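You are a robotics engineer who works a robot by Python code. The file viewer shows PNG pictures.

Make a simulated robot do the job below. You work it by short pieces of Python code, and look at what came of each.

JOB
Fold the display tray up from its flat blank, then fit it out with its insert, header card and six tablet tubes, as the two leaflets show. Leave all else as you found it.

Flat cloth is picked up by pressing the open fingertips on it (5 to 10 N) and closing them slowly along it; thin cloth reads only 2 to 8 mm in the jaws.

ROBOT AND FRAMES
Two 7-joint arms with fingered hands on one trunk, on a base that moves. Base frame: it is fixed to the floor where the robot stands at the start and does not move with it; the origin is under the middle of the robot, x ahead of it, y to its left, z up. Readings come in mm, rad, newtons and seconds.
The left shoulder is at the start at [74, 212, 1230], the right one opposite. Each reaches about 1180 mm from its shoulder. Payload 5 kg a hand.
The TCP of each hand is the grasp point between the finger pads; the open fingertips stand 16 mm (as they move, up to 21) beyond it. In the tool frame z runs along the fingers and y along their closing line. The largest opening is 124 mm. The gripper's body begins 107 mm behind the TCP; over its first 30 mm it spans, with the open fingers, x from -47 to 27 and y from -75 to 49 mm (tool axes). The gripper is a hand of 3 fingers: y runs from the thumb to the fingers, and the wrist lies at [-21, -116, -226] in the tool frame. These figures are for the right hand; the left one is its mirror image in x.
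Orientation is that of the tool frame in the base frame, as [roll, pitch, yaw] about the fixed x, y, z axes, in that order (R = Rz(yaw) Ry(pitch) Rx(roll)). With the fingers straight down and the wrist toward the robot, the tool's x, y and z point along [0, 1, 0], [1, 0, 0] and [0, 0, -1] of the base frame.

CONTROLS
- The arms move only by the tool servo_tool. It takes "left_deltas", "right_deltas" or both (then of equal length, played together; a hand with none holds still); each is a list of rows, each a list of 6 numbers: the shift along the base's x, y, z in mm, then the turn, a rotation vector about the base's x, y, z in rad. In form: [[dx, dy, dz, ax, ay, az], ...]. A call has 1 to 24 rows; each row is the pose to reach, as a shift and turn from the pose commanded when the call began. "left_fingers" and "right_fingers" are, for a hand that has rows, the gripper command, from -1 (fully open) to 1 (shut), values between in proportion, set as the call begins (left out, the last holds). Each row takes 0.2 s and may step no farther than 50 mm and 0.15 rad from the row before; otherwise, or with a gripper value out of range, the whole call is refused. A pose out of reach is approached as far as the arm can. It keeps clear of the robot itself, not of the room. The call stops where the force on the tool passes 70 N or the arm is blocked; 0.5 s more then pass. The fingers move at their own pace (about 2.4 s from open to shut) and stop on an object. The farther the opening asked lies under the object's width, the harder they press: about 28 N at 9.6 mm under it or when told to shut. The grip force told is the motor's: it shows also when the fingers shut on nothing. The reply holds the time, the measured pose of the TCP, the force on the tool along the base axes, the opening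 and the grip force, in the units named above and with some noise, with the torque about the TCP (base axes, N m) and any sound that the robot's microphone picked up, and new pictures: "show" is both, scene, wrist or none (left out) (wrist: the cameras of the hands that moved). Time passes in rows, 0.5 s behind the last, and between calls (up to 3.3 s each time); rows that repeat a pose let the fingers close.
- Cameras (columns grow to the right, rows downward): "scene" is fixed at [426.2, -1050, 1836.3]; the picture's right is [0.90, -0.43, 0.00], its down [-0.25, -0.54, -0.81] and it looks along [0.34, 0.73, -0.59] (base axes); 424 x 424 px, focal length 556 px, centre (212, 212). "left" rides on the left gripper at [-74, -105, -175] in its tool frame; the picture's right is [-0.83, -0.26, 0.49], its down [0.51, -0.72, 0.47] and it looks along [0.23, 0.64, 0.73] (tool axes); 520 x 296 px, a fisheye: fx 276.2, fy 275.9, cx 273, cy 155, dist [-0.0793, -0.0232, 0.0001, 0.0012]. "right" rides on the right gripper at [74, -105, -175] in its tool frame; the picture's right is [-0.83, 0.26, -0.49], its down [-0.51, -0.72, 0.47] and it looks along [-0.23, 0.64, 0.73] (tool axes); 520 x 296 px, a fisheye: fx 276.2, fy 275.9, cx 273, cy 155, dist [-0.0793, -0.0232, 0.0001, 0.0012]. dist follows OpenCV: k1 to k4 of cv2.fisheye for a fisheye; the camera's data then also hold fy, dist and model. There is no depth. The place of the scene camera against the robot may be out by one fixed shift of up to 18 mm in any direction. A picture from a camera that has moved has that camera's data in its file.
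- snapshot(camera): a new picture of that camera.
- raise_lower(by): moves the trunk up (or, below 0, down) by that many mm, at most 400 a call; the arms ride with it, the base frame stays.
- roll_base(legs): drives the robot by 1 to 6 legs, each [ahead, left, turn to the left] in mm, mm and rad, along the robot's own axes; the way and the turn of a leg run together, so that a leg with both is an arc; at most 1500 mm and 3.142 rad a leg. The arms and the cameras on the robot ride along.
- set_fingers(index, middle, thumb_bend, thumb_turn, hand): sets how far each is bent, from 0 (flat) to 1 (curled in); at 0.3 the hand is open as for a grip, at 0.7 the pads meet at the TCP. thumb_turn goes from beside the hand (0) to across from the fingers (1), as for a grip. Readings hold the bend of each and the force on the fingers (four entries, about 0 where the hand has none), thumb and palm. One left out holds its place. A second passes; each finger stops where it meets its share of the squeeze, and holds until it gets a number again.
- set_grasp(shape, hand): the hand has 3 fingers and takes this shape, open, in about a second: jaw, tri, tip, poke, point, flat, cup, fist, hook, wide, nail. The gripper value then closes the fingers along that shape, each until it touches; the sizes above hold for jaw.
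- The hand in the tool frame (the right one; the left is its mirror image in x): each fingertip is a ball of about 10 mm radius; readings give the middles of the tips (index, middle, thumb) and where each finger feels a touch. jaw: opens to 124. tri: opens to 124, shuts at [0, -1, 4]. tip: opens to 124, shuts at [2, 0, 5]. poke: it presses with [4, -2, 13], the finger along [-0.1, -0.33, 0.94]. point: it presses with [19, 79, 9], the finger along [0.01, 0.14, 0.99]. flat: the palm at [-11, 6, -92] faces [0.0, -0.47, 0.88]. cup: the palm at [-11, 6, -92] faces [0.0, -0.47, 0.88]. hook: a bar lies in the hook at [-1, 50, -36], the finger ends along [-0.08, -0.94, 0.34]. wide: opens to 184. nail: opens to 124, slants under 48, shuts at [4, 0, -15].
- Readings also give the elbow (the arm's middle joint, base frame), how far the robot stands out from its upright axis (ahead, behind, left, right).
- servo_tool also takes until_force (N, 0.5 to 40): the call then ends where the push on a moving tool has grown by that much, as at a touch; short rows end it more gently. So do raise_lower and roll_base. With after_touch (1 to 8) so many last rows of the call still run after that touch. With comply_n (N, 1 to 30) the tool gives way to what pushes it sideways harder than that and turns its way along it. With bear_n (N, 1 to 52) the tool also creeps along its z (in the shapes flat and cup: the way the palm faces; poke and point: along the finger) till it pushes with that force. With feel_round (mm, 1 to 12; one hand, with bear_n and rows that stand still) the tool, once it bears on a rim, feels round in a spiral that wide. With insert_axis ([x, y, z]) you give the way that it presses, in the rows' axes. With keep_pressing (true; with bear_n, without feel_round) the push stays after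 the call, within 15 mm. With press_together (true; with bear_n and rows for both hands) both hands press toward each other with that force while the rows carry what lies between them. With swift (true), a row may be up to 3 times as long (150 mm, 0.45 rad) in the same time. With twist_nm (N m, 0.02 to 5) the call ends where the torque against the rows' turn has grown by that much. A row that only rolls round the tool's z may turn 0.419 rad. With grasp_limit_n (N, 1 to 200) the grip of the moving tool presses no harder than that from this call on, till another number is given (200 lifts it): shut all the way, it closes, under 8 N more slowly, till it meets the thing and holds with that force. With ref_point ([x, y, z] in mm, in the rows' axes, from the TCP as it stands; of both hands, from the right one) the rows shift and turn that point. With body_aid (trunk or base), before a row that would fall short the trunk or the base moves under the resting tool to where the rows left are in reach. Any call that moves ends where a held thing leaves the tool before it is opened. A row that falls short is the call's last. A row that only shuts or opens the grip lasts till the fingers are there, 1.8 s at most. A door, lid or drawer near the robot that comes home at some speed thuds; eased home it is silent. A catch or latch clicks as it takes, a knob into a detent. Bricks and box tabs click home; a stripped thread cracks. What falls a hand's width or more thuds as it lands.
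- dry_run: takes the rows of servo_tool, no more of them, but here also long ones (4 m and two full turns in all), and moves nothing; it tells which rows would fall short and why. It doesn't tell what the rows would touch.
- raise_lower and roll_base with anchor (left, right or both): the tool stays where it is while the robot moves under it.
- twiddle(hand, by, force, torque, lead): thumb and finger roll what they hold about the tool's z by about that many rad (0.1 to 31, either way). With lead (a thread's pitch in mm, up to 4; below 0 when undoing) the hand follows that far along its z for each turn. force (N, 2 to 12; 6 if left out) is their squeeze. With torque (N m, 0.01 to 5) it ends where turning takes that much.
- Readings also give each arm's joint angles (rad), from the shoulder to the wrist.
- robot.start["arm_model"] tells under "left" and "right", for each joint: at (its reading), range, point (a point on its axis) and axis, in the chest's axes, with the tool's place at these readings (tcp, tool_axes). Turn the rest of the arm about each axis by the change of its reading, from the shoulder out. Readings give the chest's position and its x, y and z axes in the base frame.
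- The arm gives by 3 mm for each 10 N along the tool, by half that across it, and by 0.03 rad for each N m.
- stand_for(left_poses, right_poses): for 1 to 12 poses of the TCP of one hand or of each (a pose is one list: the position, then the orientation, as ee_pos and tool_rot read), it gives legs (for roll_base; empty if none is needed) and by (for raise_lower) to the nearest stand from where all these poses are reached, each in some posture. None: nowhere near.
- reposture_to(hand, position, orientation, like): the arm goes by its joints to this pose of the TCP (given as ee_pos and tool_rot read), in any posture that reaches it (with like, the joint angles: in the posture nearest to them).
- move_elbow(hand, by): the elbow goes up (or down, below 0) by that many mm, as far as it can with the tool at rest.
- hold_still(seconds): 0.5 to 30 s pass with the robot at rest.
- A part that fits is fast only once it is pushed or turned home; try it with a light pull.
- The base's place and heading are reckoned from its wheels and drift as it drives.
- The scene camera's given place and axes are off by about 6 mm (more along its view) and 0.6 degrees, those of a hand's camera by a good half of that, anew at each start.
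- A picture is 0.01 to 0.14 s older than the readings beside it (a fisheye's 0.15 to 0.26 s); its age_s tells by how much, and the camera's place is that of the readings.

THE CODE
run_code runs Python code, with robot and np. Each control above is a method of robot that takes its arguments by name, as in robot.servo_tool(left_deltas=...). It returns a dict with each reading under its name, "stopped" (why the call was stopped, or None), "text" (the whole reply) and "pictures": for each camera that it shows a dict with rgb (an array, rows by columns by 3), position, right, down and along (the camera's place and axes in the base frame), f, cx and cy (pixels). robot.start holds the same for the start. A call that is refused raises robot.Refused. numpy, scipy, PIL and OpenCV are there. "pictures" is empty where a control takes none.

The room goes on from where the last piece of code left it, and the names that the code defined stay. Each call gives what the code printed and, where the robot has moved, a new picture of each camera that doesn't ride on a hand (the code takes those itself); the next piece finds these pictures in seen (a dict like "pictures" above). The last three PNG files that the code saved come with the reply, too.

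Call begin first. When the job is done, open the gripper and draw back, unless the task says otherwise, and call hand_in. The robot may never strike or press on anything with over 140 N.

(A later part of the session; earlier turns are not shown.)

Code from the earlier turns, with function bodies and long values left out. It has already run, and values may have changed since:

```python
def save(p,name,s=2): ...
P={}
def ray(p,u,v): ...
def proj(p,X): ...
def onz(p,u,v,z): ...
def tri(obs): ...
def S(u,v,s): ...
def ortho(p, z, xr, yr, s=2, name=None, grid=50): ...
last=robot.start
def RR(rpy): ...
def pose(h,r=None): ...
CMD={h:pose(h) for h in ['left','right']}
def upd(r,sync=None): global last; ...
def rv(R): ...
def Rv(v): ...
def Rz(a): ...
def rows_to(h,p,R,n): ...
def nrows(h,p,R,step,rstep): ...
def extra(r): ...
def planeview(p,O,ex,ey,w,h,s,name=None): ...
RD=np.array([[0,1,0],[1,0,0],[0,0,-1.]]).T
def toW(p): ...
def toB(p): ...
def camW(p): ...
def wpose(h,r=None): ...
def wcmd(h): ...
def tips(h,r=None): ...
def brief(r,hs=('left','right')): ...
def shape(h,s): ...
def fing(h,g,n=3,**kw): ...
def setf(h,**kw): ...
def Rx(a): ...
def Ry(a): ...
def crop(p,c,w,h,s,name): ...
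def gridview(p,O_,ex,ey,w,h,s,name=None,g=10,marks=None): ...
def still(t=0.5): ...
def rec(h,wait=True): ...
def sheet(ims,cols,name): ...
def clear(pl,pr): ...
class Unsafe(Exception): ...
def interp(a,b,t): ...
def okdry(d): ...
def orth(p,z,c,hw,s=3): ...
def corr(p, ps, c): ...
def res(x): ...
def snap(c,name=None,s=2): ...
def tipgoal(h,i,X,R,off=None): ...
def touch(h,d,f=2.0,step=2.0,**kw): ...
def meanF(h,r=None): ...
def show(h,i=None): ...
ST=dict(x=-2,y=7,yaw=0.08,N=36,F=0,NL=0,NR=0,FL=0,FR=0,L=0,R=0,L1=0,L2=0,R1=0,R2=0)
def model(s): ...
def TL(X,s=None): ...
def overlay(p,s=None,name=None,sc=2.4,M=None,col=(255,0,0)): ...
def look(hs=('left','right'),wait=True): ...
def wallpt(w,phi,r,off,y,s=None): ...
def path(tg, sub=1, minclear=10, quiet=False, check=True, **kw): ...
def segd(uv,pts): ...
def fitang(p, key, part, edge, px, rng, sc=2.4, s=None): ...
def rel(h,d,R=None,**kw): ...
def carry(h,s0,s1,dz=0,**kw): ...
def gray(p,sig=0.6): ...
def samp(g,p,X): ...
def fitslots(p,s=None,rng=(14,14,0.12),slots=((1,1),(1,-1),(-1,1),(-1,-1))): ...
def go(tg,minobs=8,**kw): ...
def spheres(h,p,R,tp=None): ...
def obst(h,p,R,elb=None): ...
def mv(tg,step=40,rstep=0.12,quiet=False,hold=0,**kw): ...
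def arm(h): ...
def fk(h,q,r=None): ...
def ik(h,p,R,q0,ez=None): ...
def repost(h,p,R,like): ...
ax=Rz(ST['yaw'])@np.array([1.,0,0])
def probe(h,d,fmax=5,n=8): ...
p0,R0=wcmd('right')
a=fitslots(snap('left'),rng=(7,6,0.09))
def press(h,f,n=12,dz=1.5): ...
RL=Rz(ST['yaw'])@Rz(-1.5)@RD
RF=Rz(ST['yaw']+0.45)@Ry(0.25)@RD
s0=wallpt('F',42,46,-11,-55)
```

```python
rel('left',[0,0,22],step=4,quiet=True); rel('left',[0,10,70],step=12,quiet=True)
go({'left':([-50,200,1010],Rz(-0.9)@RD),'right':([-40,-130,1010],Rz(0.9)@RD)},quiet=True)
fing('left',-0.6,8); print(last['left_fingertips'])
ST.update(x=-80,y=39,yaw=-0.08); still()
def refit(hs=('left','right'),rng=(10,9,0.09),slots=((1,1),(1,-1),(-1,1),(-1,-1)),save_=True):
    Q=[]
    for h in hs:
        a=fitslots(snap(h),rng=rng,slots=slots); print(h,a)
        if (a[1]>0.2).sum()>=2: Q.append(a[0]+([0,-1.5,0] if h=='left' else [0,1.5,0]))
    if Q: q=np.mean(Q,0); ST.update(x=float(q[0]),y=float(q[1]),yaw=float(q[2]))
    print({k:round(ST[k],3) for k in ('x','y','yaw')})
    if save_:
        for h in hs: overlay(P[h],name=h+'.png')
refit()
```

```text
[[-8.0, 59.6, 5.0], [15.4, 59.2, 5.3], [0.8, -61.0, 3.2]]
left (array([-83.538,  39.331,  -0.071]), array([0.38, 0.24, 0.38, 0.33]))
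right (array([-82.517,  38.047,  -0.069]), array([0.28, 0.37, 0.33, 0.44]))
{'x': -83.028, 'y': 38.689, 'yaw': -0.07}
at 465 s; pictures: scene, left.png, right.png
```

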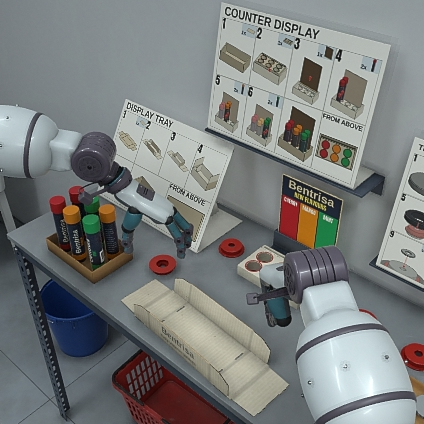

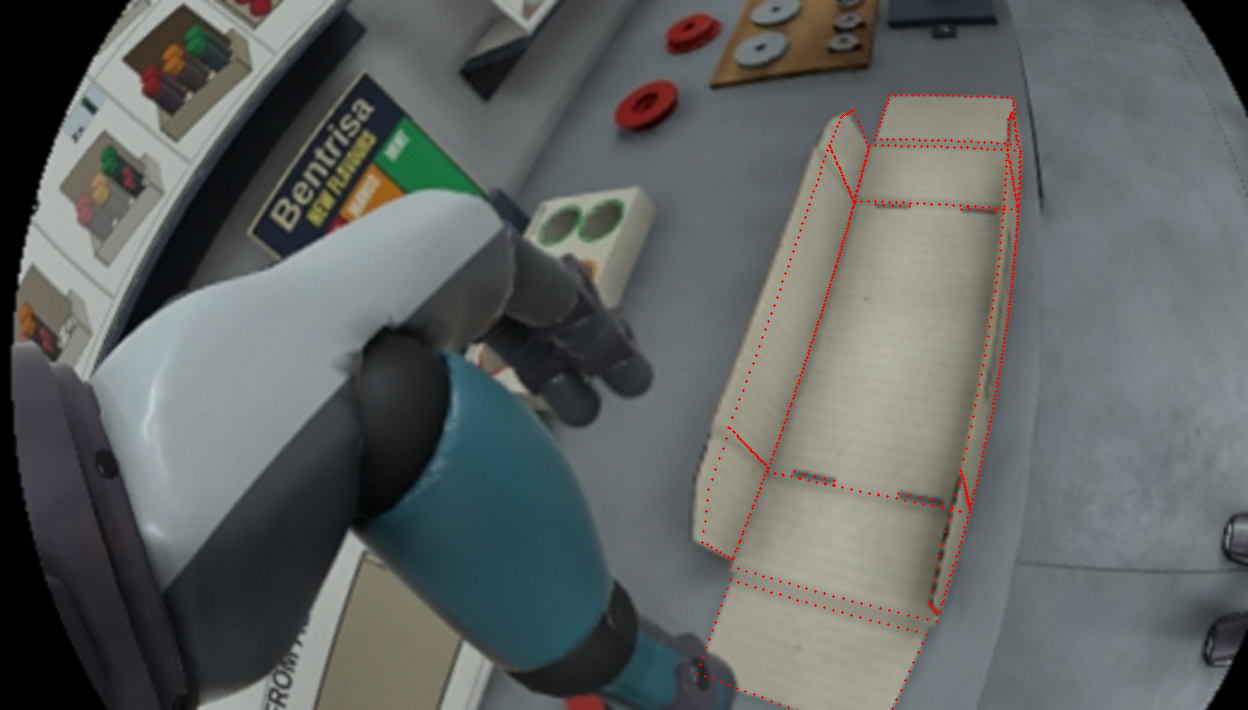

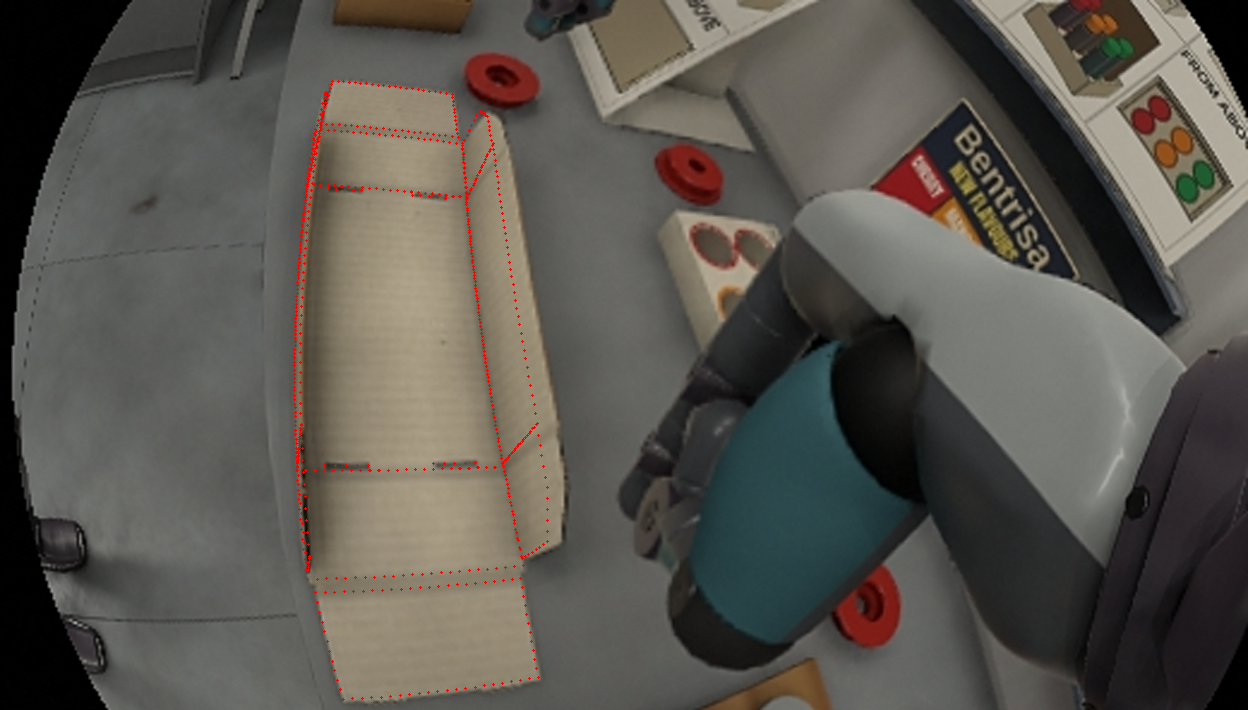

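```python
print(fitang(P['right'],'F','F',1,[(545,350),(520,220)],(50,120)),fitang(P['left'],'F','F',1,[(760,300),(718,412)],(50,120)))
ST['F']=79
fing('left',-0.2,6); print(last['left_fingertips'])
RL=Rz(ST['yaw']-np.pi/2)@RD
go({'left':(TL([-12,88,100]),RL)},quiet=True)
go({'left':(TL([-12,88,20]),RL)},step=10,quiet=True); arm('left'); still()
press('left',7)
s0=(ST['x'],ST['y'],ST['yaw']); s1=(-45,25,0)
carry('left',s0,s1,step=3,rstep=0.01)
ST.update(x=s1[0],y=s1[1],yaw=s1[2]); still(); refit()
```

```text
(77.0, 0.32) (80.0, 0.17)
[[-8.5, 45.7, 4.6], [15.1, 46.6, 4.4], [0.0, -48.2, 3.1]]
left [2.206, 0.874, -1.941, 1.85, 2.112, -0.829, -0.958] [-330.  568. 1231.] (55.208106757317694, 'fore130', 'tubes')
[-88.8 127.3 874. ] [[-101.2, 80.9, 872.6], [-86.0, 175.1, 874.2]] [0.4 0.3 8.8] [0.0, 6.0, 0.1, 0.0, 2.8, 0.0] [None, [12.4, 45.1, 16.0], [-4.8, -55.7, 15.4]] 
t=478.2 stop=None
 l p=[-56.2, 112.9, 877.6] F=[-0.6, 0.8, 5.5] T=[-0.15, -0.03, -0.08] w=73.6 g=0.0 ff=[0.0, 4.7, 0.0, 0.1, 0.7, 0.0] tips=[[-64.7, 66.0, 872.5], [-40.5, 65.3, 873.0], [-56.2, 161.1, 874.3]]
left (array([-52.772,  32.259,   0.111]), array([ 0.25, -0.04, -0.01, -0.06]))
right (array([-58.677,  30.341,  -0.102]), array([-0.07,  0.08,  0.05,  0.22]))
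{'x': -45, 'y': 25, 'yaw': 0}
at 479 s; pictures: scene, left.png, right.png
```

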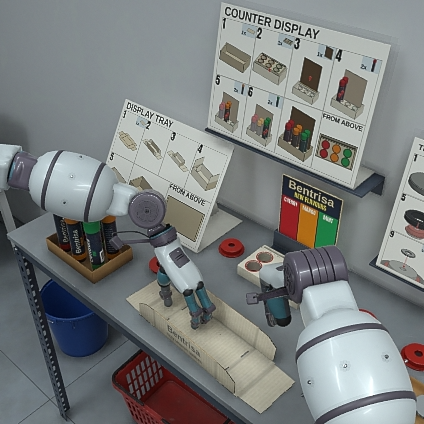

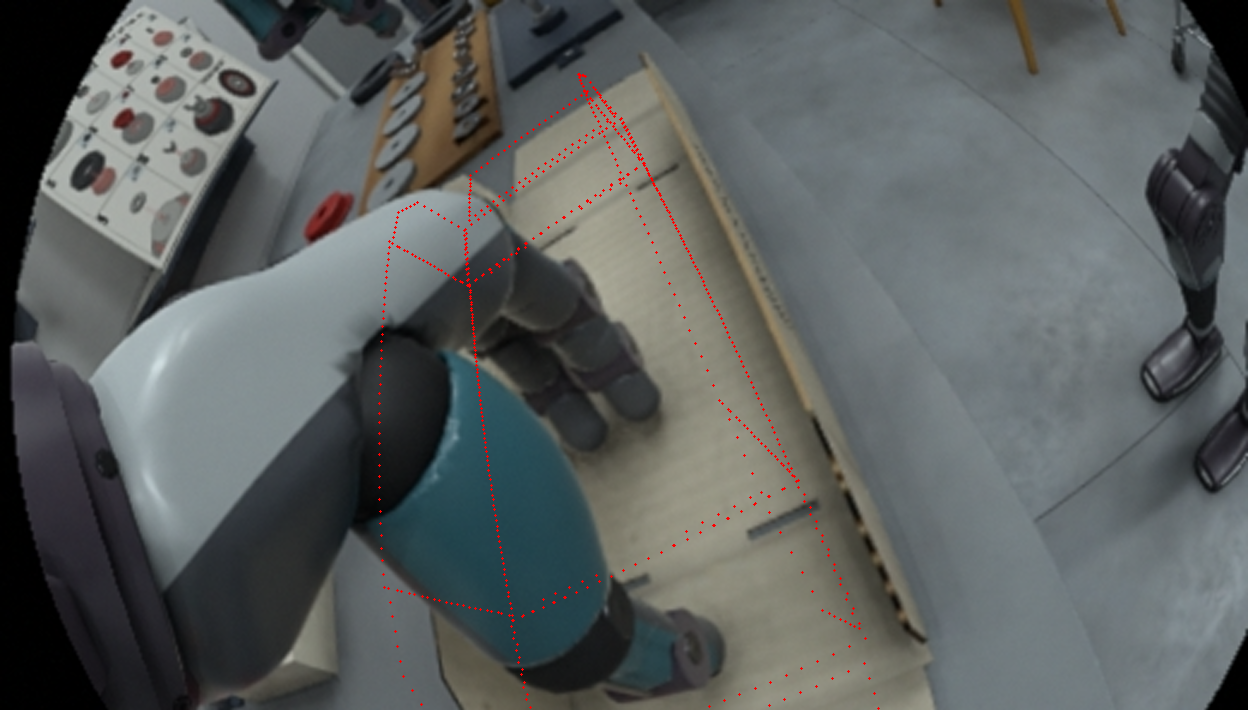

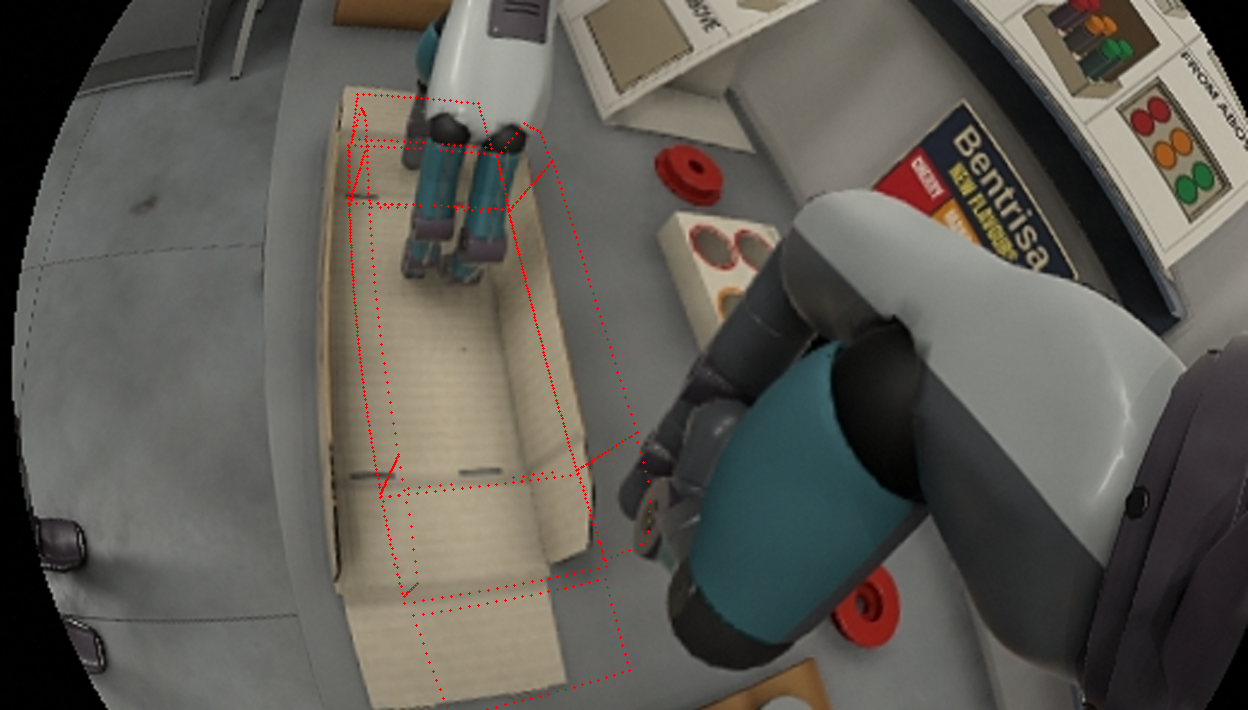

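```python
ST.update(x=-68,y=34,yaw=-0.04)
press('left',18); still(); refit(save_=False)
RF=Rz(ST['yaw']+0.6)@Ry(0.25)@RD
s0=wallpt('F',72,46,-11,-72)
pe=tipgoal('right',0,wallpt('F',130,46,-9.7,-72),RF); print(clear(wcmd('left'),(pe,RF)))
go({'right':(tipgoal('right',0,s0+[8,0,50],RF),RF)},quiet=True,step=15)
go({'right':(tipgoal('right',0,s0+[4,0,0],RF),RF)},step=8,quiet=True)
path({'right':[(tipgoal('right',0,wallpt('F',a,46,-9.7,-72),RF),RF) for a in np.arange(76,129,4)]})
still(); show('right',0); ST['F']=126; refit(['right'],save_=False); overlay(P['right'],name='a.png')
path({'right':[(tipgoal('right',0,wallpt('F',a,46,-9.7,-72),RF),RF) for a in np.arange(124,70,-4)]},quiet=True)
rel('right',[5,-10,50],step=10,quiet=True); go({'right':([-20,-110,980],Rz(0.9)@RD)},quiet=True)
ST['F']=90; still(); refit()
```

```text
[-57.  113.  867.8] [[-65.3, 66.8, 872.9], [-57.0, 160.1, 874.7]] [ 0.4  1.1 17.9] [0.1, 10.6, 0.0, 0.0, 7.4, 0.0] [None, [11.6, 45.4, 16.1], [-4.5, -53.9, 15.1]] 
left (array([-71.596,  36.71 ,  -0.064]), array([0.24, 0.16, 0.4 , 0.35]))
right (array([-69.451,  31.852,  -0.063]), array([0.01, 0.38, 0.35, 0.45]))
{'x': -70.523, 'y': 34.281, 'yaw': -0.064}
(np.float64(64.30381273315021), 'kn', 'kn')
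t=490.4 stop=None
 r p=[-32.3, -44.5, 910.2] F=[6.8, -2.6, 5.7] T=[0.02, -0.02, -0.02] w=0.4 g=0.0 ff=[10.0, 0.0, 0.1, 0.0, 0.0, 0.1] tips=[[-32.0, -39.8, 904.4], [-17.7, -50.2, 967.4], [-29.3, -31.6, 959.5]]
[-33.8 -43.3 907.2] [-33.5, -41.2, 904.4] [ 9.5 -1.7  4.4] [10.4, 0.0, 0.0, 0.0, 0.0, 0.0] [[8.0, -3.2, 7.2], None, None] 
right (array([-75.345,  34.751,  -0.105]), array([-0.1 ,  0.45,  0.45,  0.48]))
{'x': -75.345, 'y': 36.251, 'yaw': -0.105}
left (array([-90.592,  44.074,  -0.268]), array([0.22, 0.34, 0.41, 0.47]))
right (array([-84.338,  44.088,  -0.206]), array([-0.04, -0.06,  0.31,  0.05]))
{'x': -90.592, 'y': 42.574, 'yaw': -0.268}
at 498 s; pictures: scene, a.png, left.png, right.png
```

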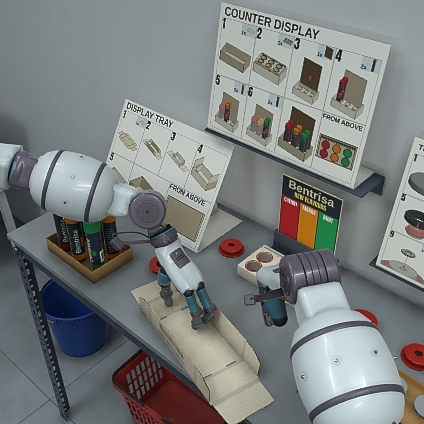

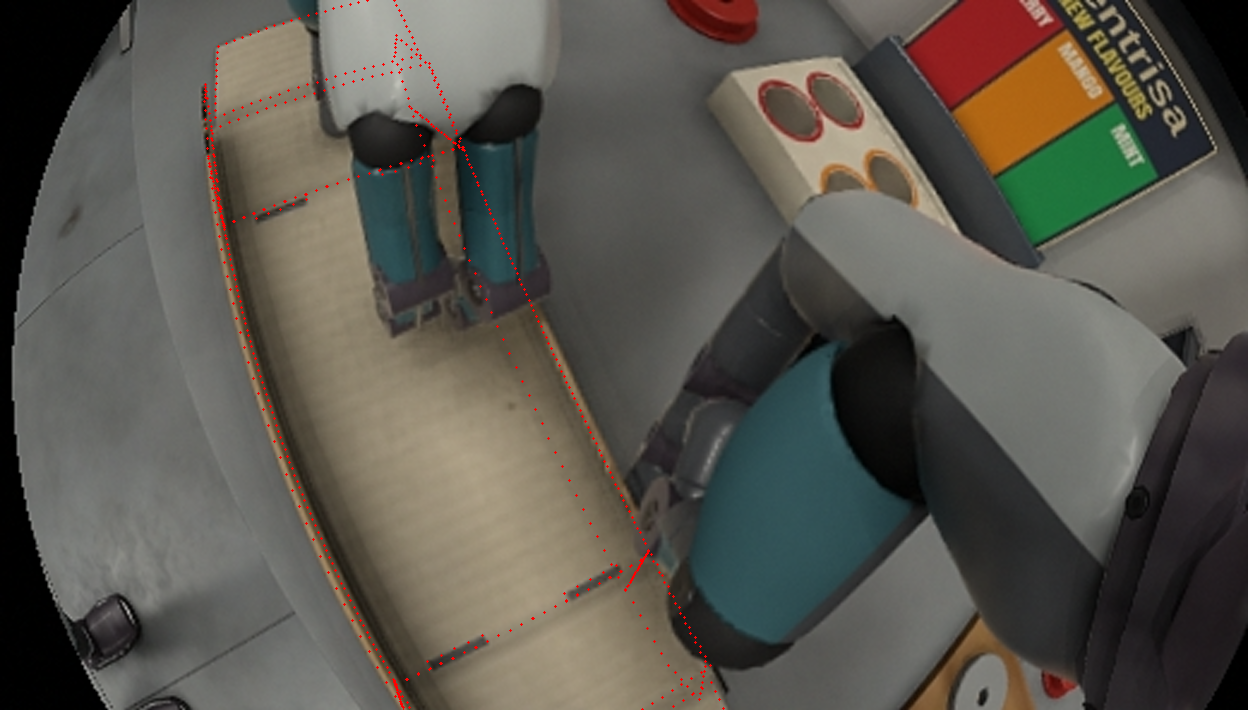

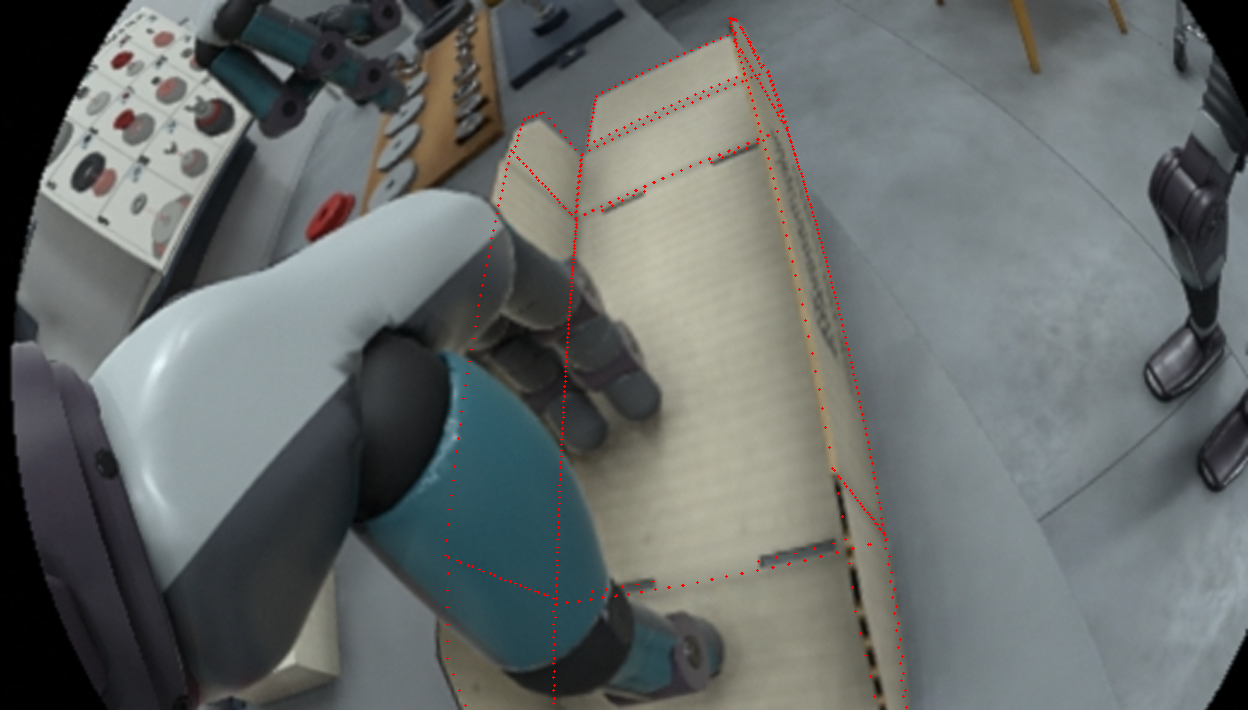

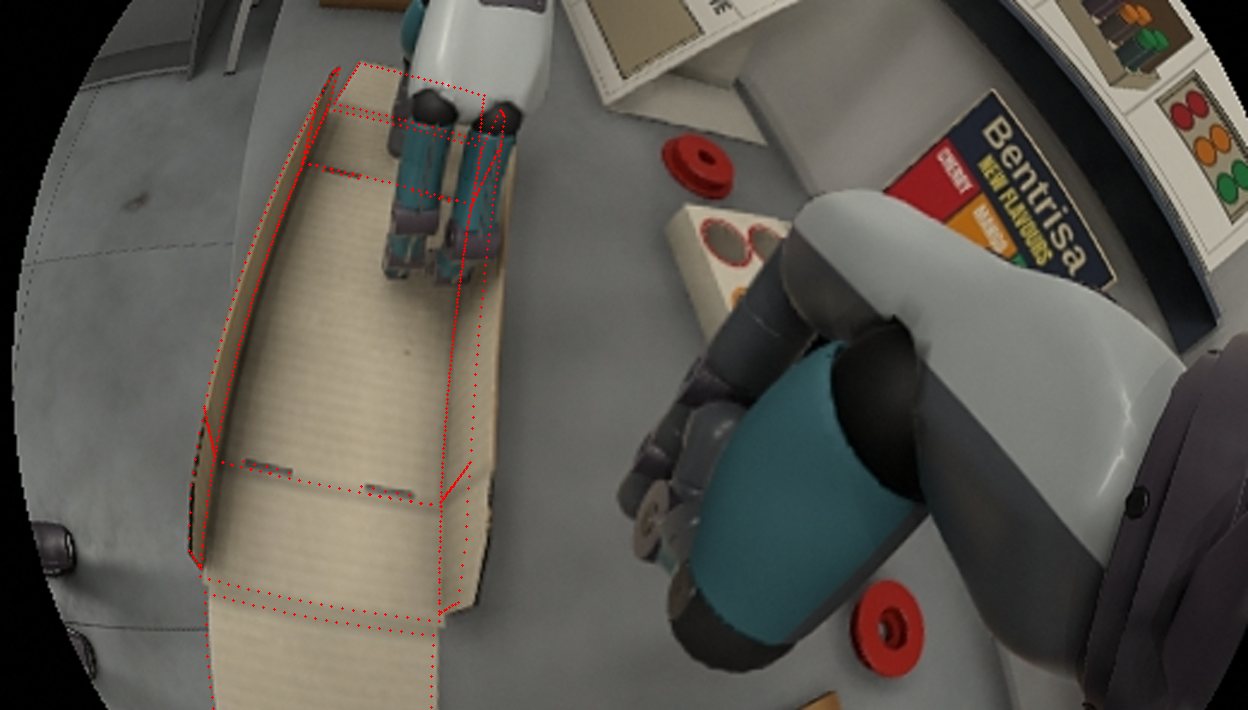

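```python
rel('left',[0,0,8],step=3,quiet=True); rel('left',[-8,0,16],step=4,quiet=True); rel('left',[0,0,75],step=10,quiet=True)
go({'left':([-70,190,1010],Rz(-0.9)@RD),'right':([-70,-120,1010],Rz(0.7)@RD)},quiet=True)
shape('left','nail'); shape('right','nail')
r=upd(robot.servo_tool(left_deltas=[[0]*6]*8,right_deltas=[[0]*6]*8,left_fingers=0.12,right_fingers=0.12,grasp_limit_n=10)); still()
print(last['left_fingertips'],last['right_fingertips'])
ST['F']=79; refit()
ortho(P['right'],862,(-200,260),(0,420),2,'a.png');
```

```text
[[-2.2, 37.1, -9.0], [13.1, -5.4, -56.9], [-0.7, -37.7, -10.8]] [[1.5, 36.7, -9.1], [-12.8, -4.4, -57.7], [1.3, -38.0, -11.0]]
left (array([-91.962,  44.427,  -0.263]), array([0.38, 0.27, 0.36, 0.27]))
right (array([-90.178,  42.332,  -0.26 ]), array([0.3 , 0.37, 0.31, 0.42]))
{'x': -91.07, 'y': 43.38, 'yaw': -0.262}
at 511 s; pictures: scene, left.png, right.png, a.png
```

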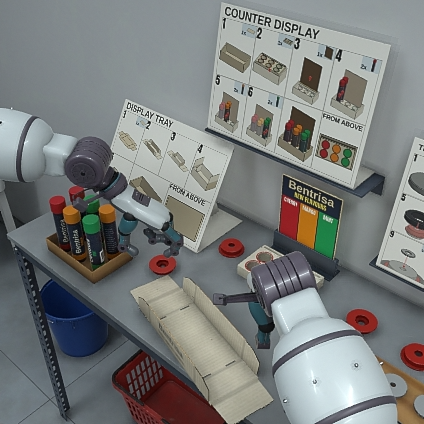

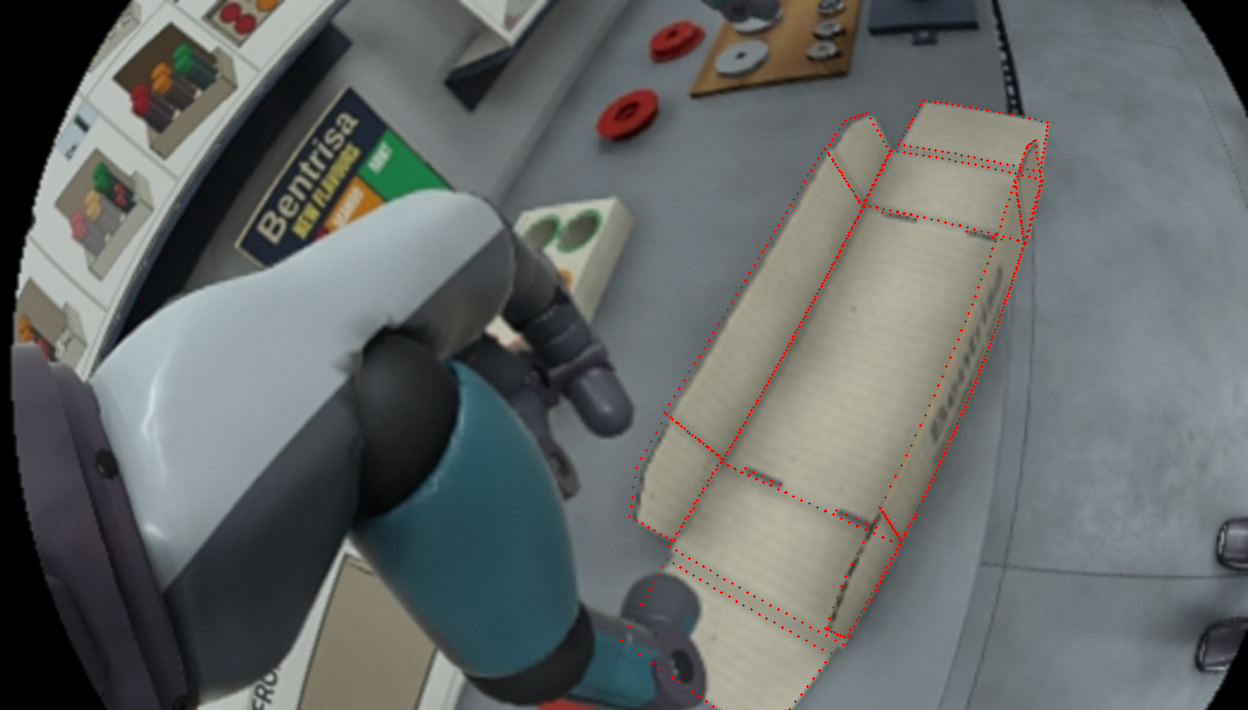

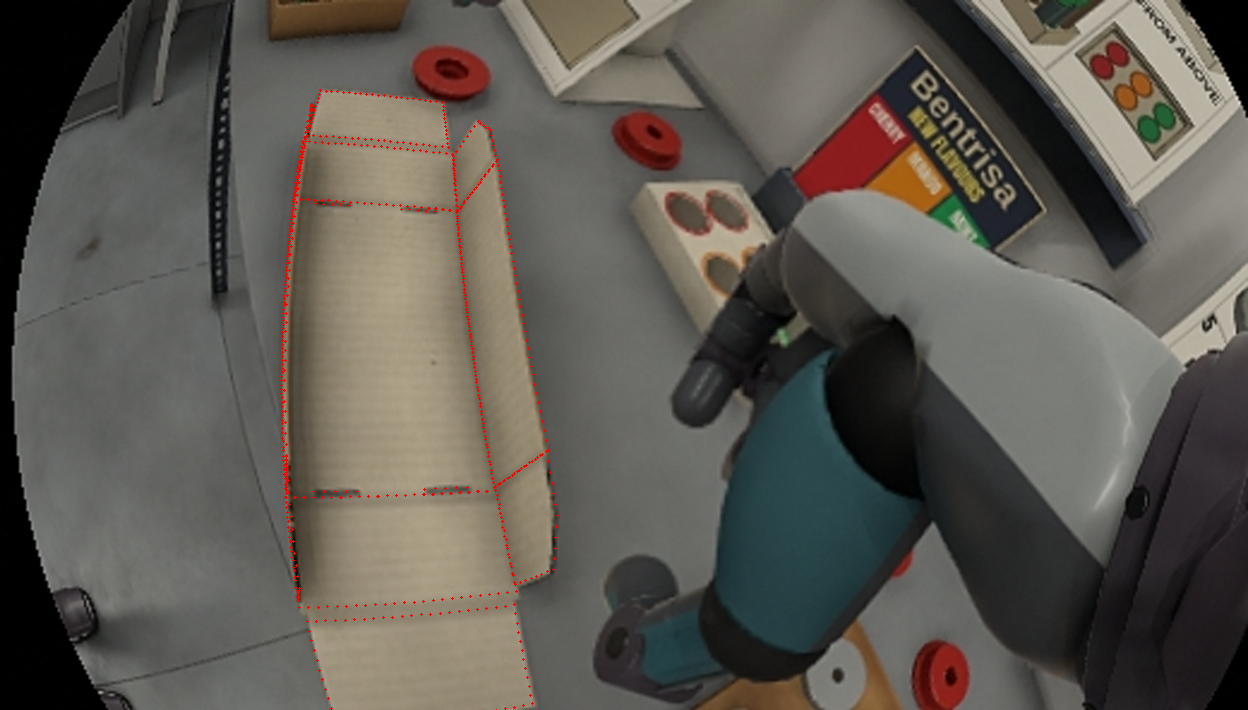

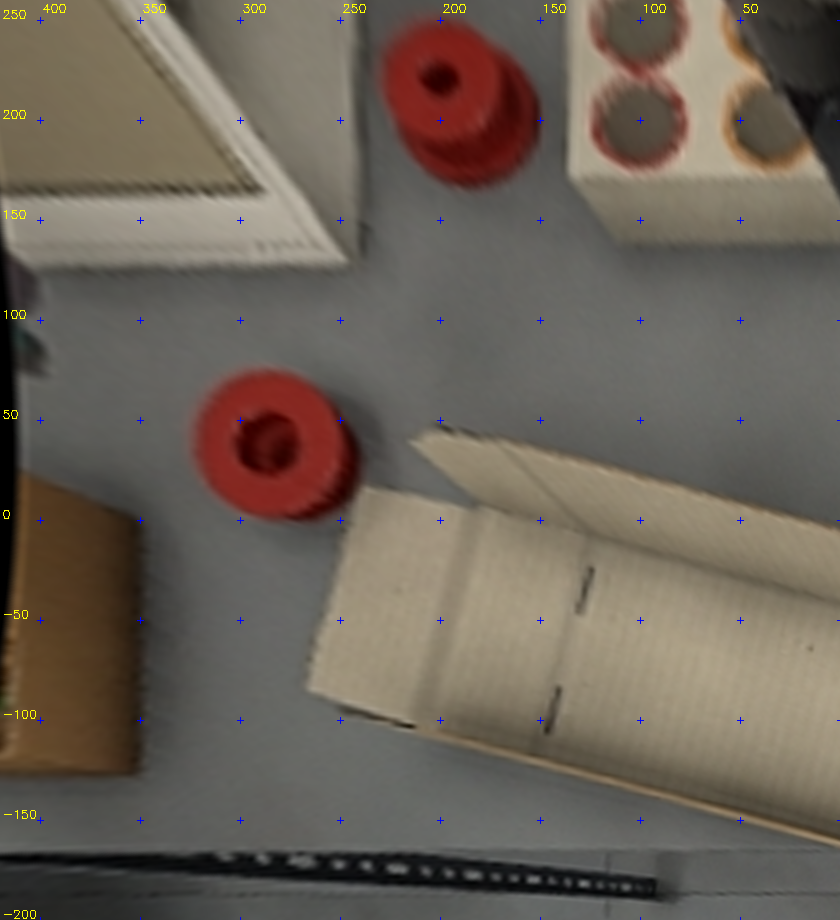

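```python
def sq(s,gap,z):
    RLs=Rz(s['yaw']-0.55)@RD; RRs=Rz(s['yaw']+0.55)@RD
    return {'left':(tipgoal('left',2,TL([-70-gap,85,z],s),RLs),RLs),'right':(tipgoal('right',2,TL([-70-gap,-85,z],s),RRs),RRs)}
g0=sq(ST,10,90); print(clear(g0['left'],g0['right']))
go(g0,quiet=True); go(sq(ST,10,26),step=8,until_force=4); arm('left'); arm('right')
go(sq(ST,0,26),step=3,quiet=True)
s0=dict(ST); s1=dict(ST,x=-58,y=22,yaw=0.0)
Wp=[sq({**s0,**{k:s0[k]+(s1[k]-s0[k])*t for k in ('x','y','yaw')}},0,26) for t in np.linspace(0.05,1,20)]
path({h:[w[h] for w in Wp] for h in ('left','right')})
ST.update(s1); go(sq(ST,8,26),step=3,quiet=True); go(sq(ST,8,90),step=10,quiet=True)
go({'left':([-50,180,1010],Rz(-0.9)@RD),'right':([-50,-120,1010],Rz(0.9)@RD)},quiet=True); still(); refit(rng=(14,18,0.09))
```

```text
(np.float64(52.8719872390689), 'kn', 'kn')
t=516.4 stop=None
 l p=[-118.5, 120.4, 877.3] F=[0.4, 0.4, 1.2] T=[-0.01, -0.01, 0.04] w=55.0 g=0.0 ff=[0.0, 0.0, 0.0, 0.1, 0.0, 0.1] tips=[[-94.6, 92.0, 886.3], [-112.4, 133.6, 934.1], [-144.9, 147.4, 888.2]]
 r p=[-155.0, -7.4, 877.0] F=[0.6, 0.3, 0.1] T=[0.02, -0.02, -0.02] w=54.5 g=0.2 ff=[0.1, 0.1, 0.0, 0.1, 0.0, 0.0] tips=[[-120.3, 4.6, 886.1], [-155.6, -21.0, 934.7], [-191.8, -17.1, 888.0]]
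left [2.375, 0.929, -2.164, 2.178, 1.096, -0.613, 0.674] [-357.  590. 1271.] (104.19582903991525, 'fore130', 'tubes')
right [1.522, 0.719, -1.23, 2.313, 0.63, -1.538, 1.122] [-333. -489. 1011.] (150.49455592415833, 'fore260', 'jig')
t=522.0 stop=None
 l p=[-95.4, 88.7, 876.8] F=[0.2, 0.1, -0.5] T=[-0.04, 0.01, 0.03] w=55.0 g=0.0 ff=[0.0, 0.0, 0.0, 0.0, 0.0, 0.0] tips=[[-64.9, 67.5, 885.8], [-93.0, 102.8, 933.7], [-127.9, 107.8, 887.6]]
 r p=[-95.8, -43.5, 875.4] F=[-0.2, -0.8, 0.5] T=[-0.01, 0.0, -0.02] w=54.5 g=0.1 ff=[0.1, 0.0, 0.1, 0.1, 0.1, 0.0] tips=[[-65.4, -22.9, 884.4], [-92.8, -56.5, 933.1], [-128.8, -62.3, 886.5]]
left (array([-59.877,  34.394,  -0.002]), array([0.36, 0.27, 0.38, 0.35]))
right (array([-58.733,  34.366,  -0.002]), array([0.26, 0.35, 0.35, 0.47]))
{'x': -59.305, 'y': 34.38, 'yaw': -0.002}
at 527 s; pictures: scene, left.png, right.png
```

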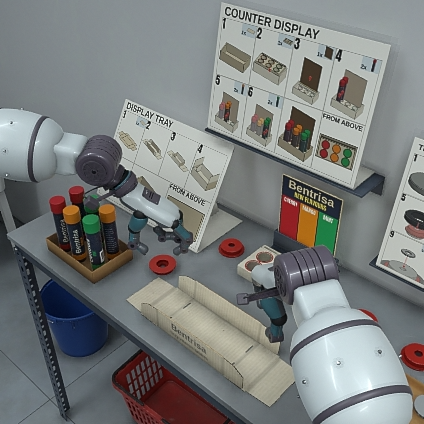

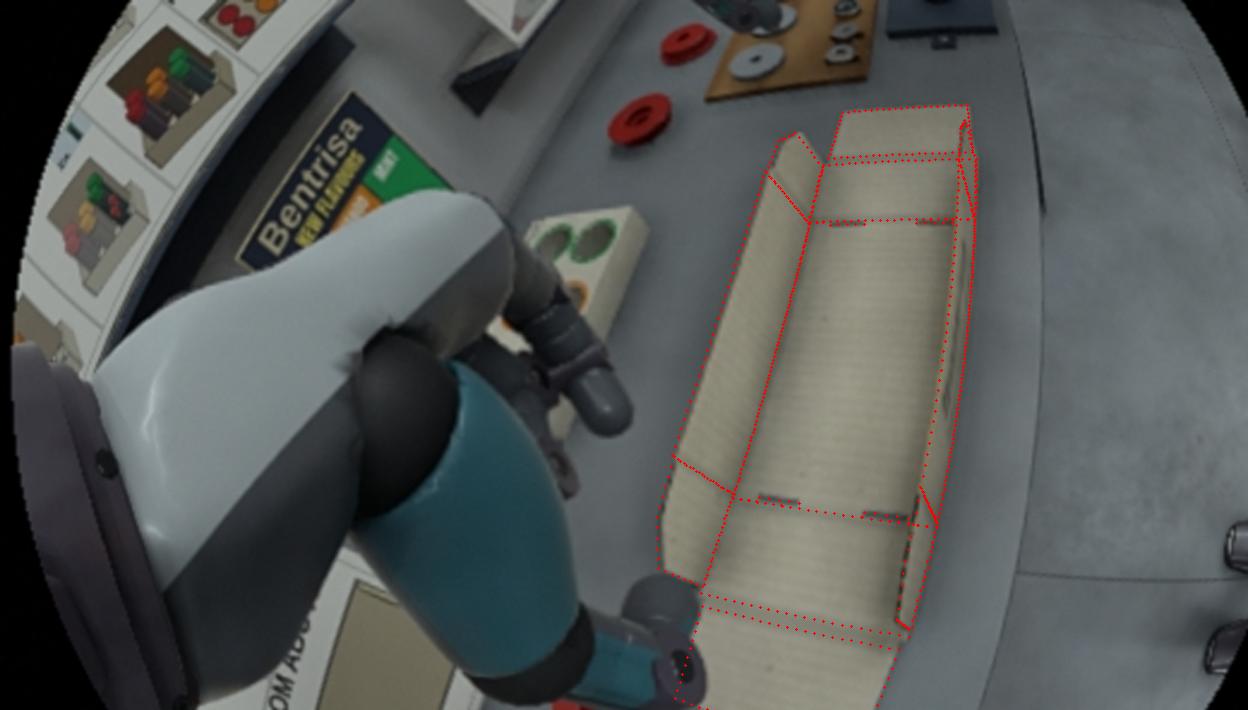

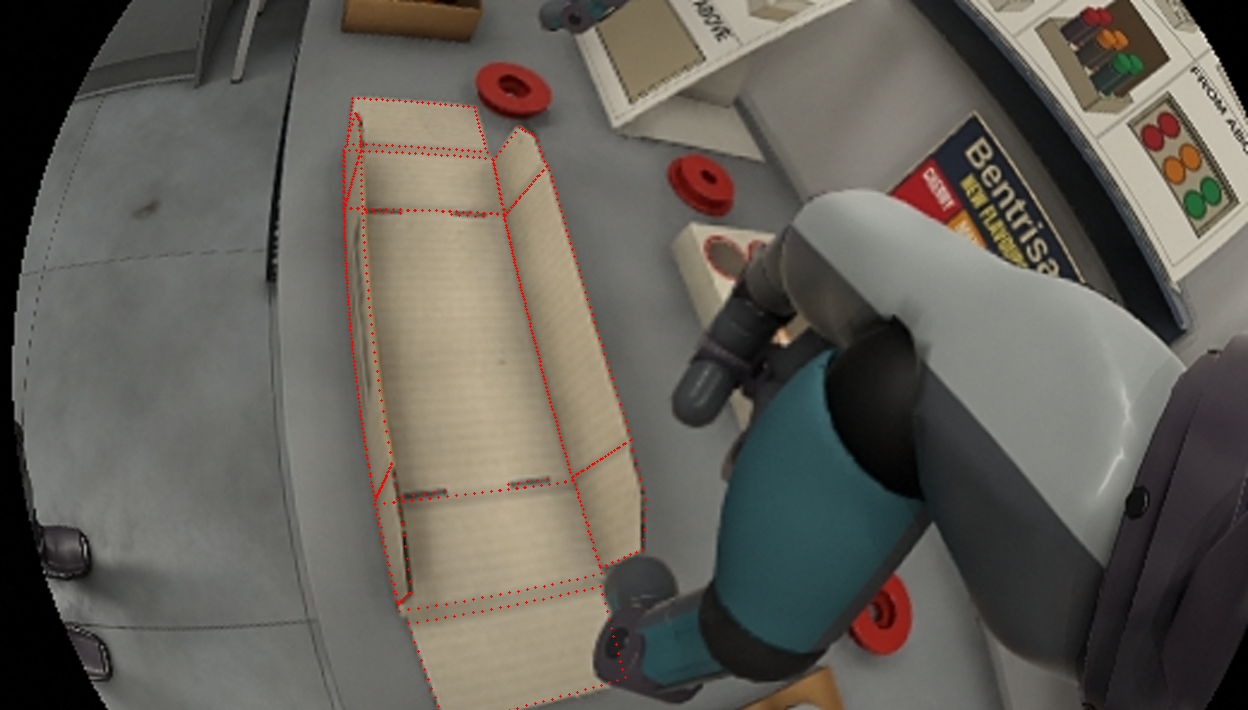

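```python
go({'left':([-50,220,1030],Rz(-0.9)@RD),'right':([-40,-160,1010],Rz(1.0)@RD)},quiet=True)
shape('left','point'); shape('right','point'); still(2); print(last['left_fingertips'],last['right_fingertips'])
def RH(h,yaw=np.pi/2,tilt=0.0,s=None):
    # hand facing the other one (yaw pi/2); tilt>0 brings the wrist forward over the fingers
    s=s or ST; return Rz(s['yaw']+(yaw if h=='right' else -yaw))@Ry(tilt)@RD
RLp=RH('left',1.5,0.35)
go({'left':(tipgoal('left',0,TL([-22,10,90]),RLp),RLp),'right':([-20,-200,1010],Rz(1.2)@RD)},quiet=True)
go({'left':(tipgoal('left',0,TL([-22,10,16]),RLp),RLp)},step=10,until_force=3); still()
press('left',12); arm('left'); still(); refit()
```

```text
[[-18.9, 76.5, -0.4], [14.3, -7.7, -68.9], [-22.9, 38.2, -32.8]] [[19.1, 78.5, 0.2], [-13.9, -8.0, -70.3], [23.7, 37.1, -33.2]]
t=538.7 stop=None
 l p=[-66.5, 116.4, 904.2] F=[-0.4, 0.2, -0.4] T=[0.01, -0.03, -0.01] w=0.1 g=0.1 ff=[0.1, 0.0, 0.0, 0.0, 0.0, 0.0] tips=[[-80.3, 43.1, 878.7], [-50.6, 101.3, 971.5], [-86.1, 68.5, 922.9]]
[-67.4 117.6 890.5] [[-80.9, 45.1, 872.7], [-86.3, 70.5, 917.3]] [ 0.1  4.5 13.1] [13.6, 0.0, 0.0, 0.0, 0.1, 0.1] [[-14.6, 85.3, 8.3], None, None] 
left [2.334, 0.698, -2.021, 1.82, 1.855, -0.962, -0.511] [-281.  505. 1285.] (115.20878972660483, 'fore190', 'tubes')
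left (array([-58.232,  34.201,  -0.009]), array([0.5 , 0.18, 0.47, 0.46]))
right (array([-58.928,  33.946,  -0.   ]), array([0.17, 0.35, 0.  , 0.41]))
{'x': -58.58, 'y': 34.073, 'yaw': -0.004}
at 545 s; pictures: scene, left.png, right.png
```

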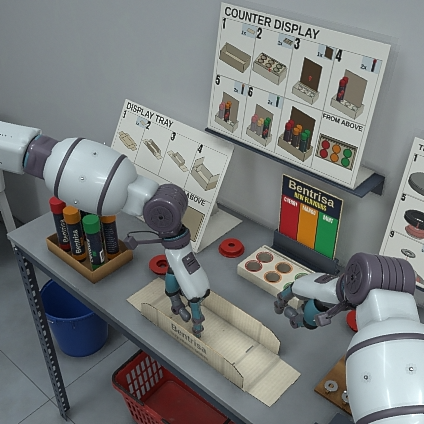

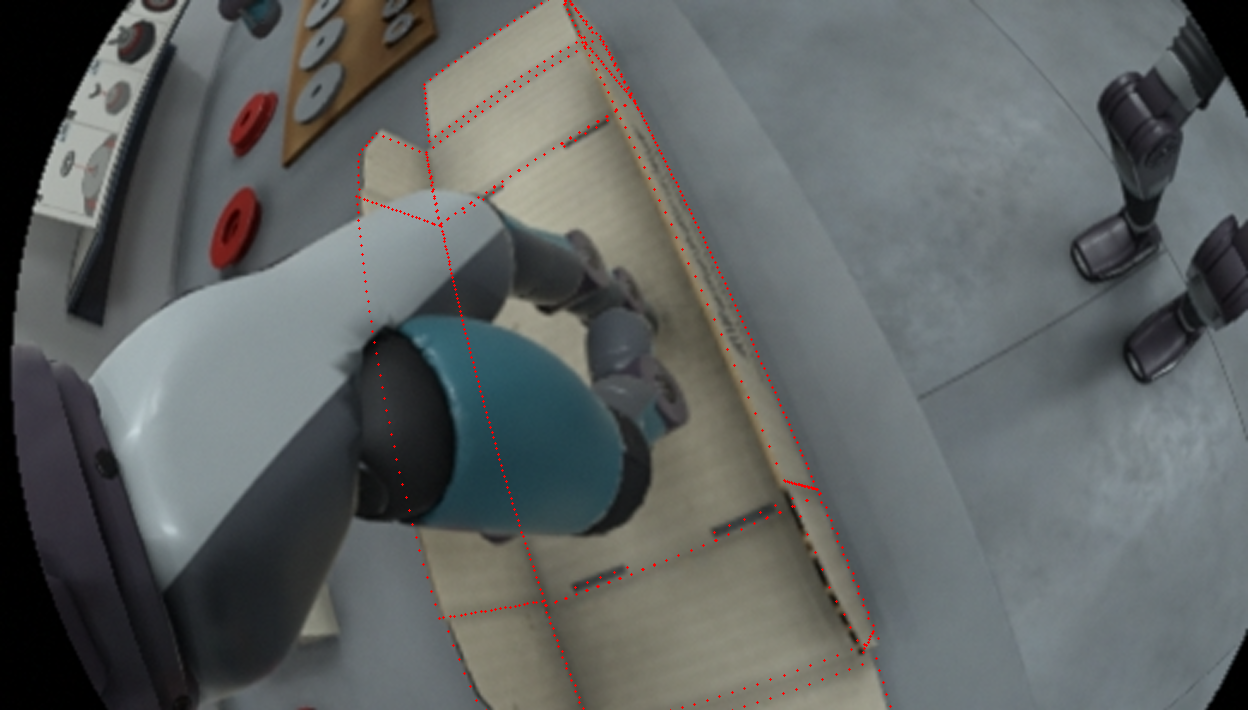

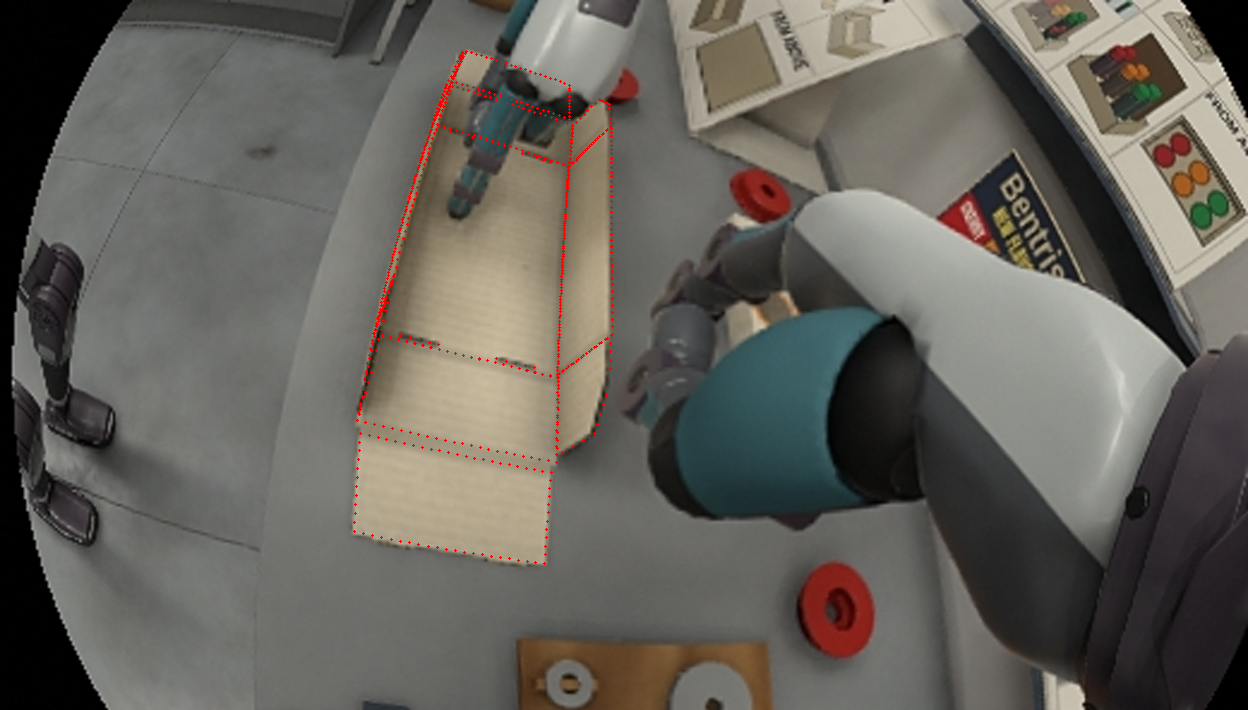

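```python
def spheres(h,p,R,tp=None):
    m=1 if h=='right' else -1
    L=[('cam',[74*m,-105,-178],28),('cam2',[40*m,-100,-180],25),('wrist',[-21*m,-116,-226],58),('w2',[-15*m,-75,-175],45),('palm',[-10*m,-30,-130],42),('kn',[-8*m,15,-102],34),('th',[0,-50,-80],22),('mcp1',[12*m,45,-92],17),('mcp2',[-20*m,45,-92],17)]
    out=[(n,p+R@np.array(c,float),r) for n,c,r in L]
    tp=np.array(last[h+'_fingertips']) if tp is None else tp
    for i,t in enumerate(tp): out.append(('tip%d'%i,p+R@t,12))
    for i in (0,1):
        mid=(tp[i]+np.array(L[7+i][1]))/2+[0,10,0]; out.append(('mid%d'%i,p+R@mid,15))
    return out
RF=RH('right',1.2,0.2); yy=-55
pe=tipgoal('right',0,wallpt('F',128,46,-10,yy),RF); print(clear(wcmd('left'),(pe,RF)))
s0=wallpt('F',72,46,-13,yy)
go({'right':(tipgoal('right',0,s0+[6,0,55],RF),RF)},quiet=True,step=15)
go({'right':(tipgoal('right',0,s0+[4,0,0],RF),RF)},step=8,quiet=True)
def sweep(h,pts,R,i=0,fmax=5,chunk=4,**kw):
    for k in range(0,len(pts),chunk):
        r=path({h:[(tipgoal(h,i,q,R,off=OFF[h]),R) for q in pts[k:k+chunk]]},quiet=True,**kw)
        f=max(last[h+'_finger forces']); F=np.linalg.norm(meanF(h))
        print('   ',k+chunk,meanF(h).round(1),last[h+'_finger forces'],last.get(h+'_touch'))
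        if f>fmax or F>fmax+1.5 or r['stopped']: print('   HALT'); return False
    return True
OFF={h:np.array(last[h+'_fingertips'][0]) for h in CMD}
ok=sweep('right',[wallpt('F',a,46,-10,yy) for a in np.arange(76,128,3.4)],RF)
still(); ST['F']=125; refit(['right'],save_=False); overlay(P['right'],name='a.png')
path({'right':[(tipgoal('right',0,wallpt('F',a,46,-11,yy),RF,OFF['right']),RF) for a in np.arange(122,70,-4)]},quiet=True)
rel('right',[5,-10,55],step=10,quiet=True); go({'right':([-20,-150,990],Rz(1.2)@RD)},quiet=True)
ST['F']=89; still(); refit()
```

```text
(np.float64(39.3593544046517), 'mcp2', 'mid0')
    4 [ 0.3 -0.4  0.8] [0.5, 0.0, 0.1, 0.1, 0.0, 0.1] [[27.1, 73.3, -8.5], None, None]
    8 [ 0.6 -0.8  0.1] [0.6, 0.0, 0.0, 0.1, 0.0, 0.0] [[27.2, 75.1, 1.9], None, None]
    12 [ 1.7  0.9 -0.3] [1.6, 0.0, 0.0, 0.0, 0.0, 0.1] [[26.0, 73.8, 2.9], None, None]
    16 [ 2.1 -1.6  0.4] [2.2, 0.0, 0.0, 0.1, 0.0, 0.1] [[24.4, 80.8, 6.7], None, None]
right (array([-59.551,  31.168,  -0.002]), array([-0.07,  0.35,  0.1 ,  0.48]))
{'x': -59.551, 'y': 32.668, 'yaw': -0.002}
left (array([-59.811,  34.132,  -0.008]), array([0.48, 0.18, 0.45, 0.47]))
right (array([-59.11 ,  34.286,   0.004]), array([ 0.15,  0.24, -0.01,  0.4 ]))
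{'x': -59.46, 'y': 34.209, 'yaw': -0.002}
at 562 s; pictures: scene, a.png, left.png, right.png
```

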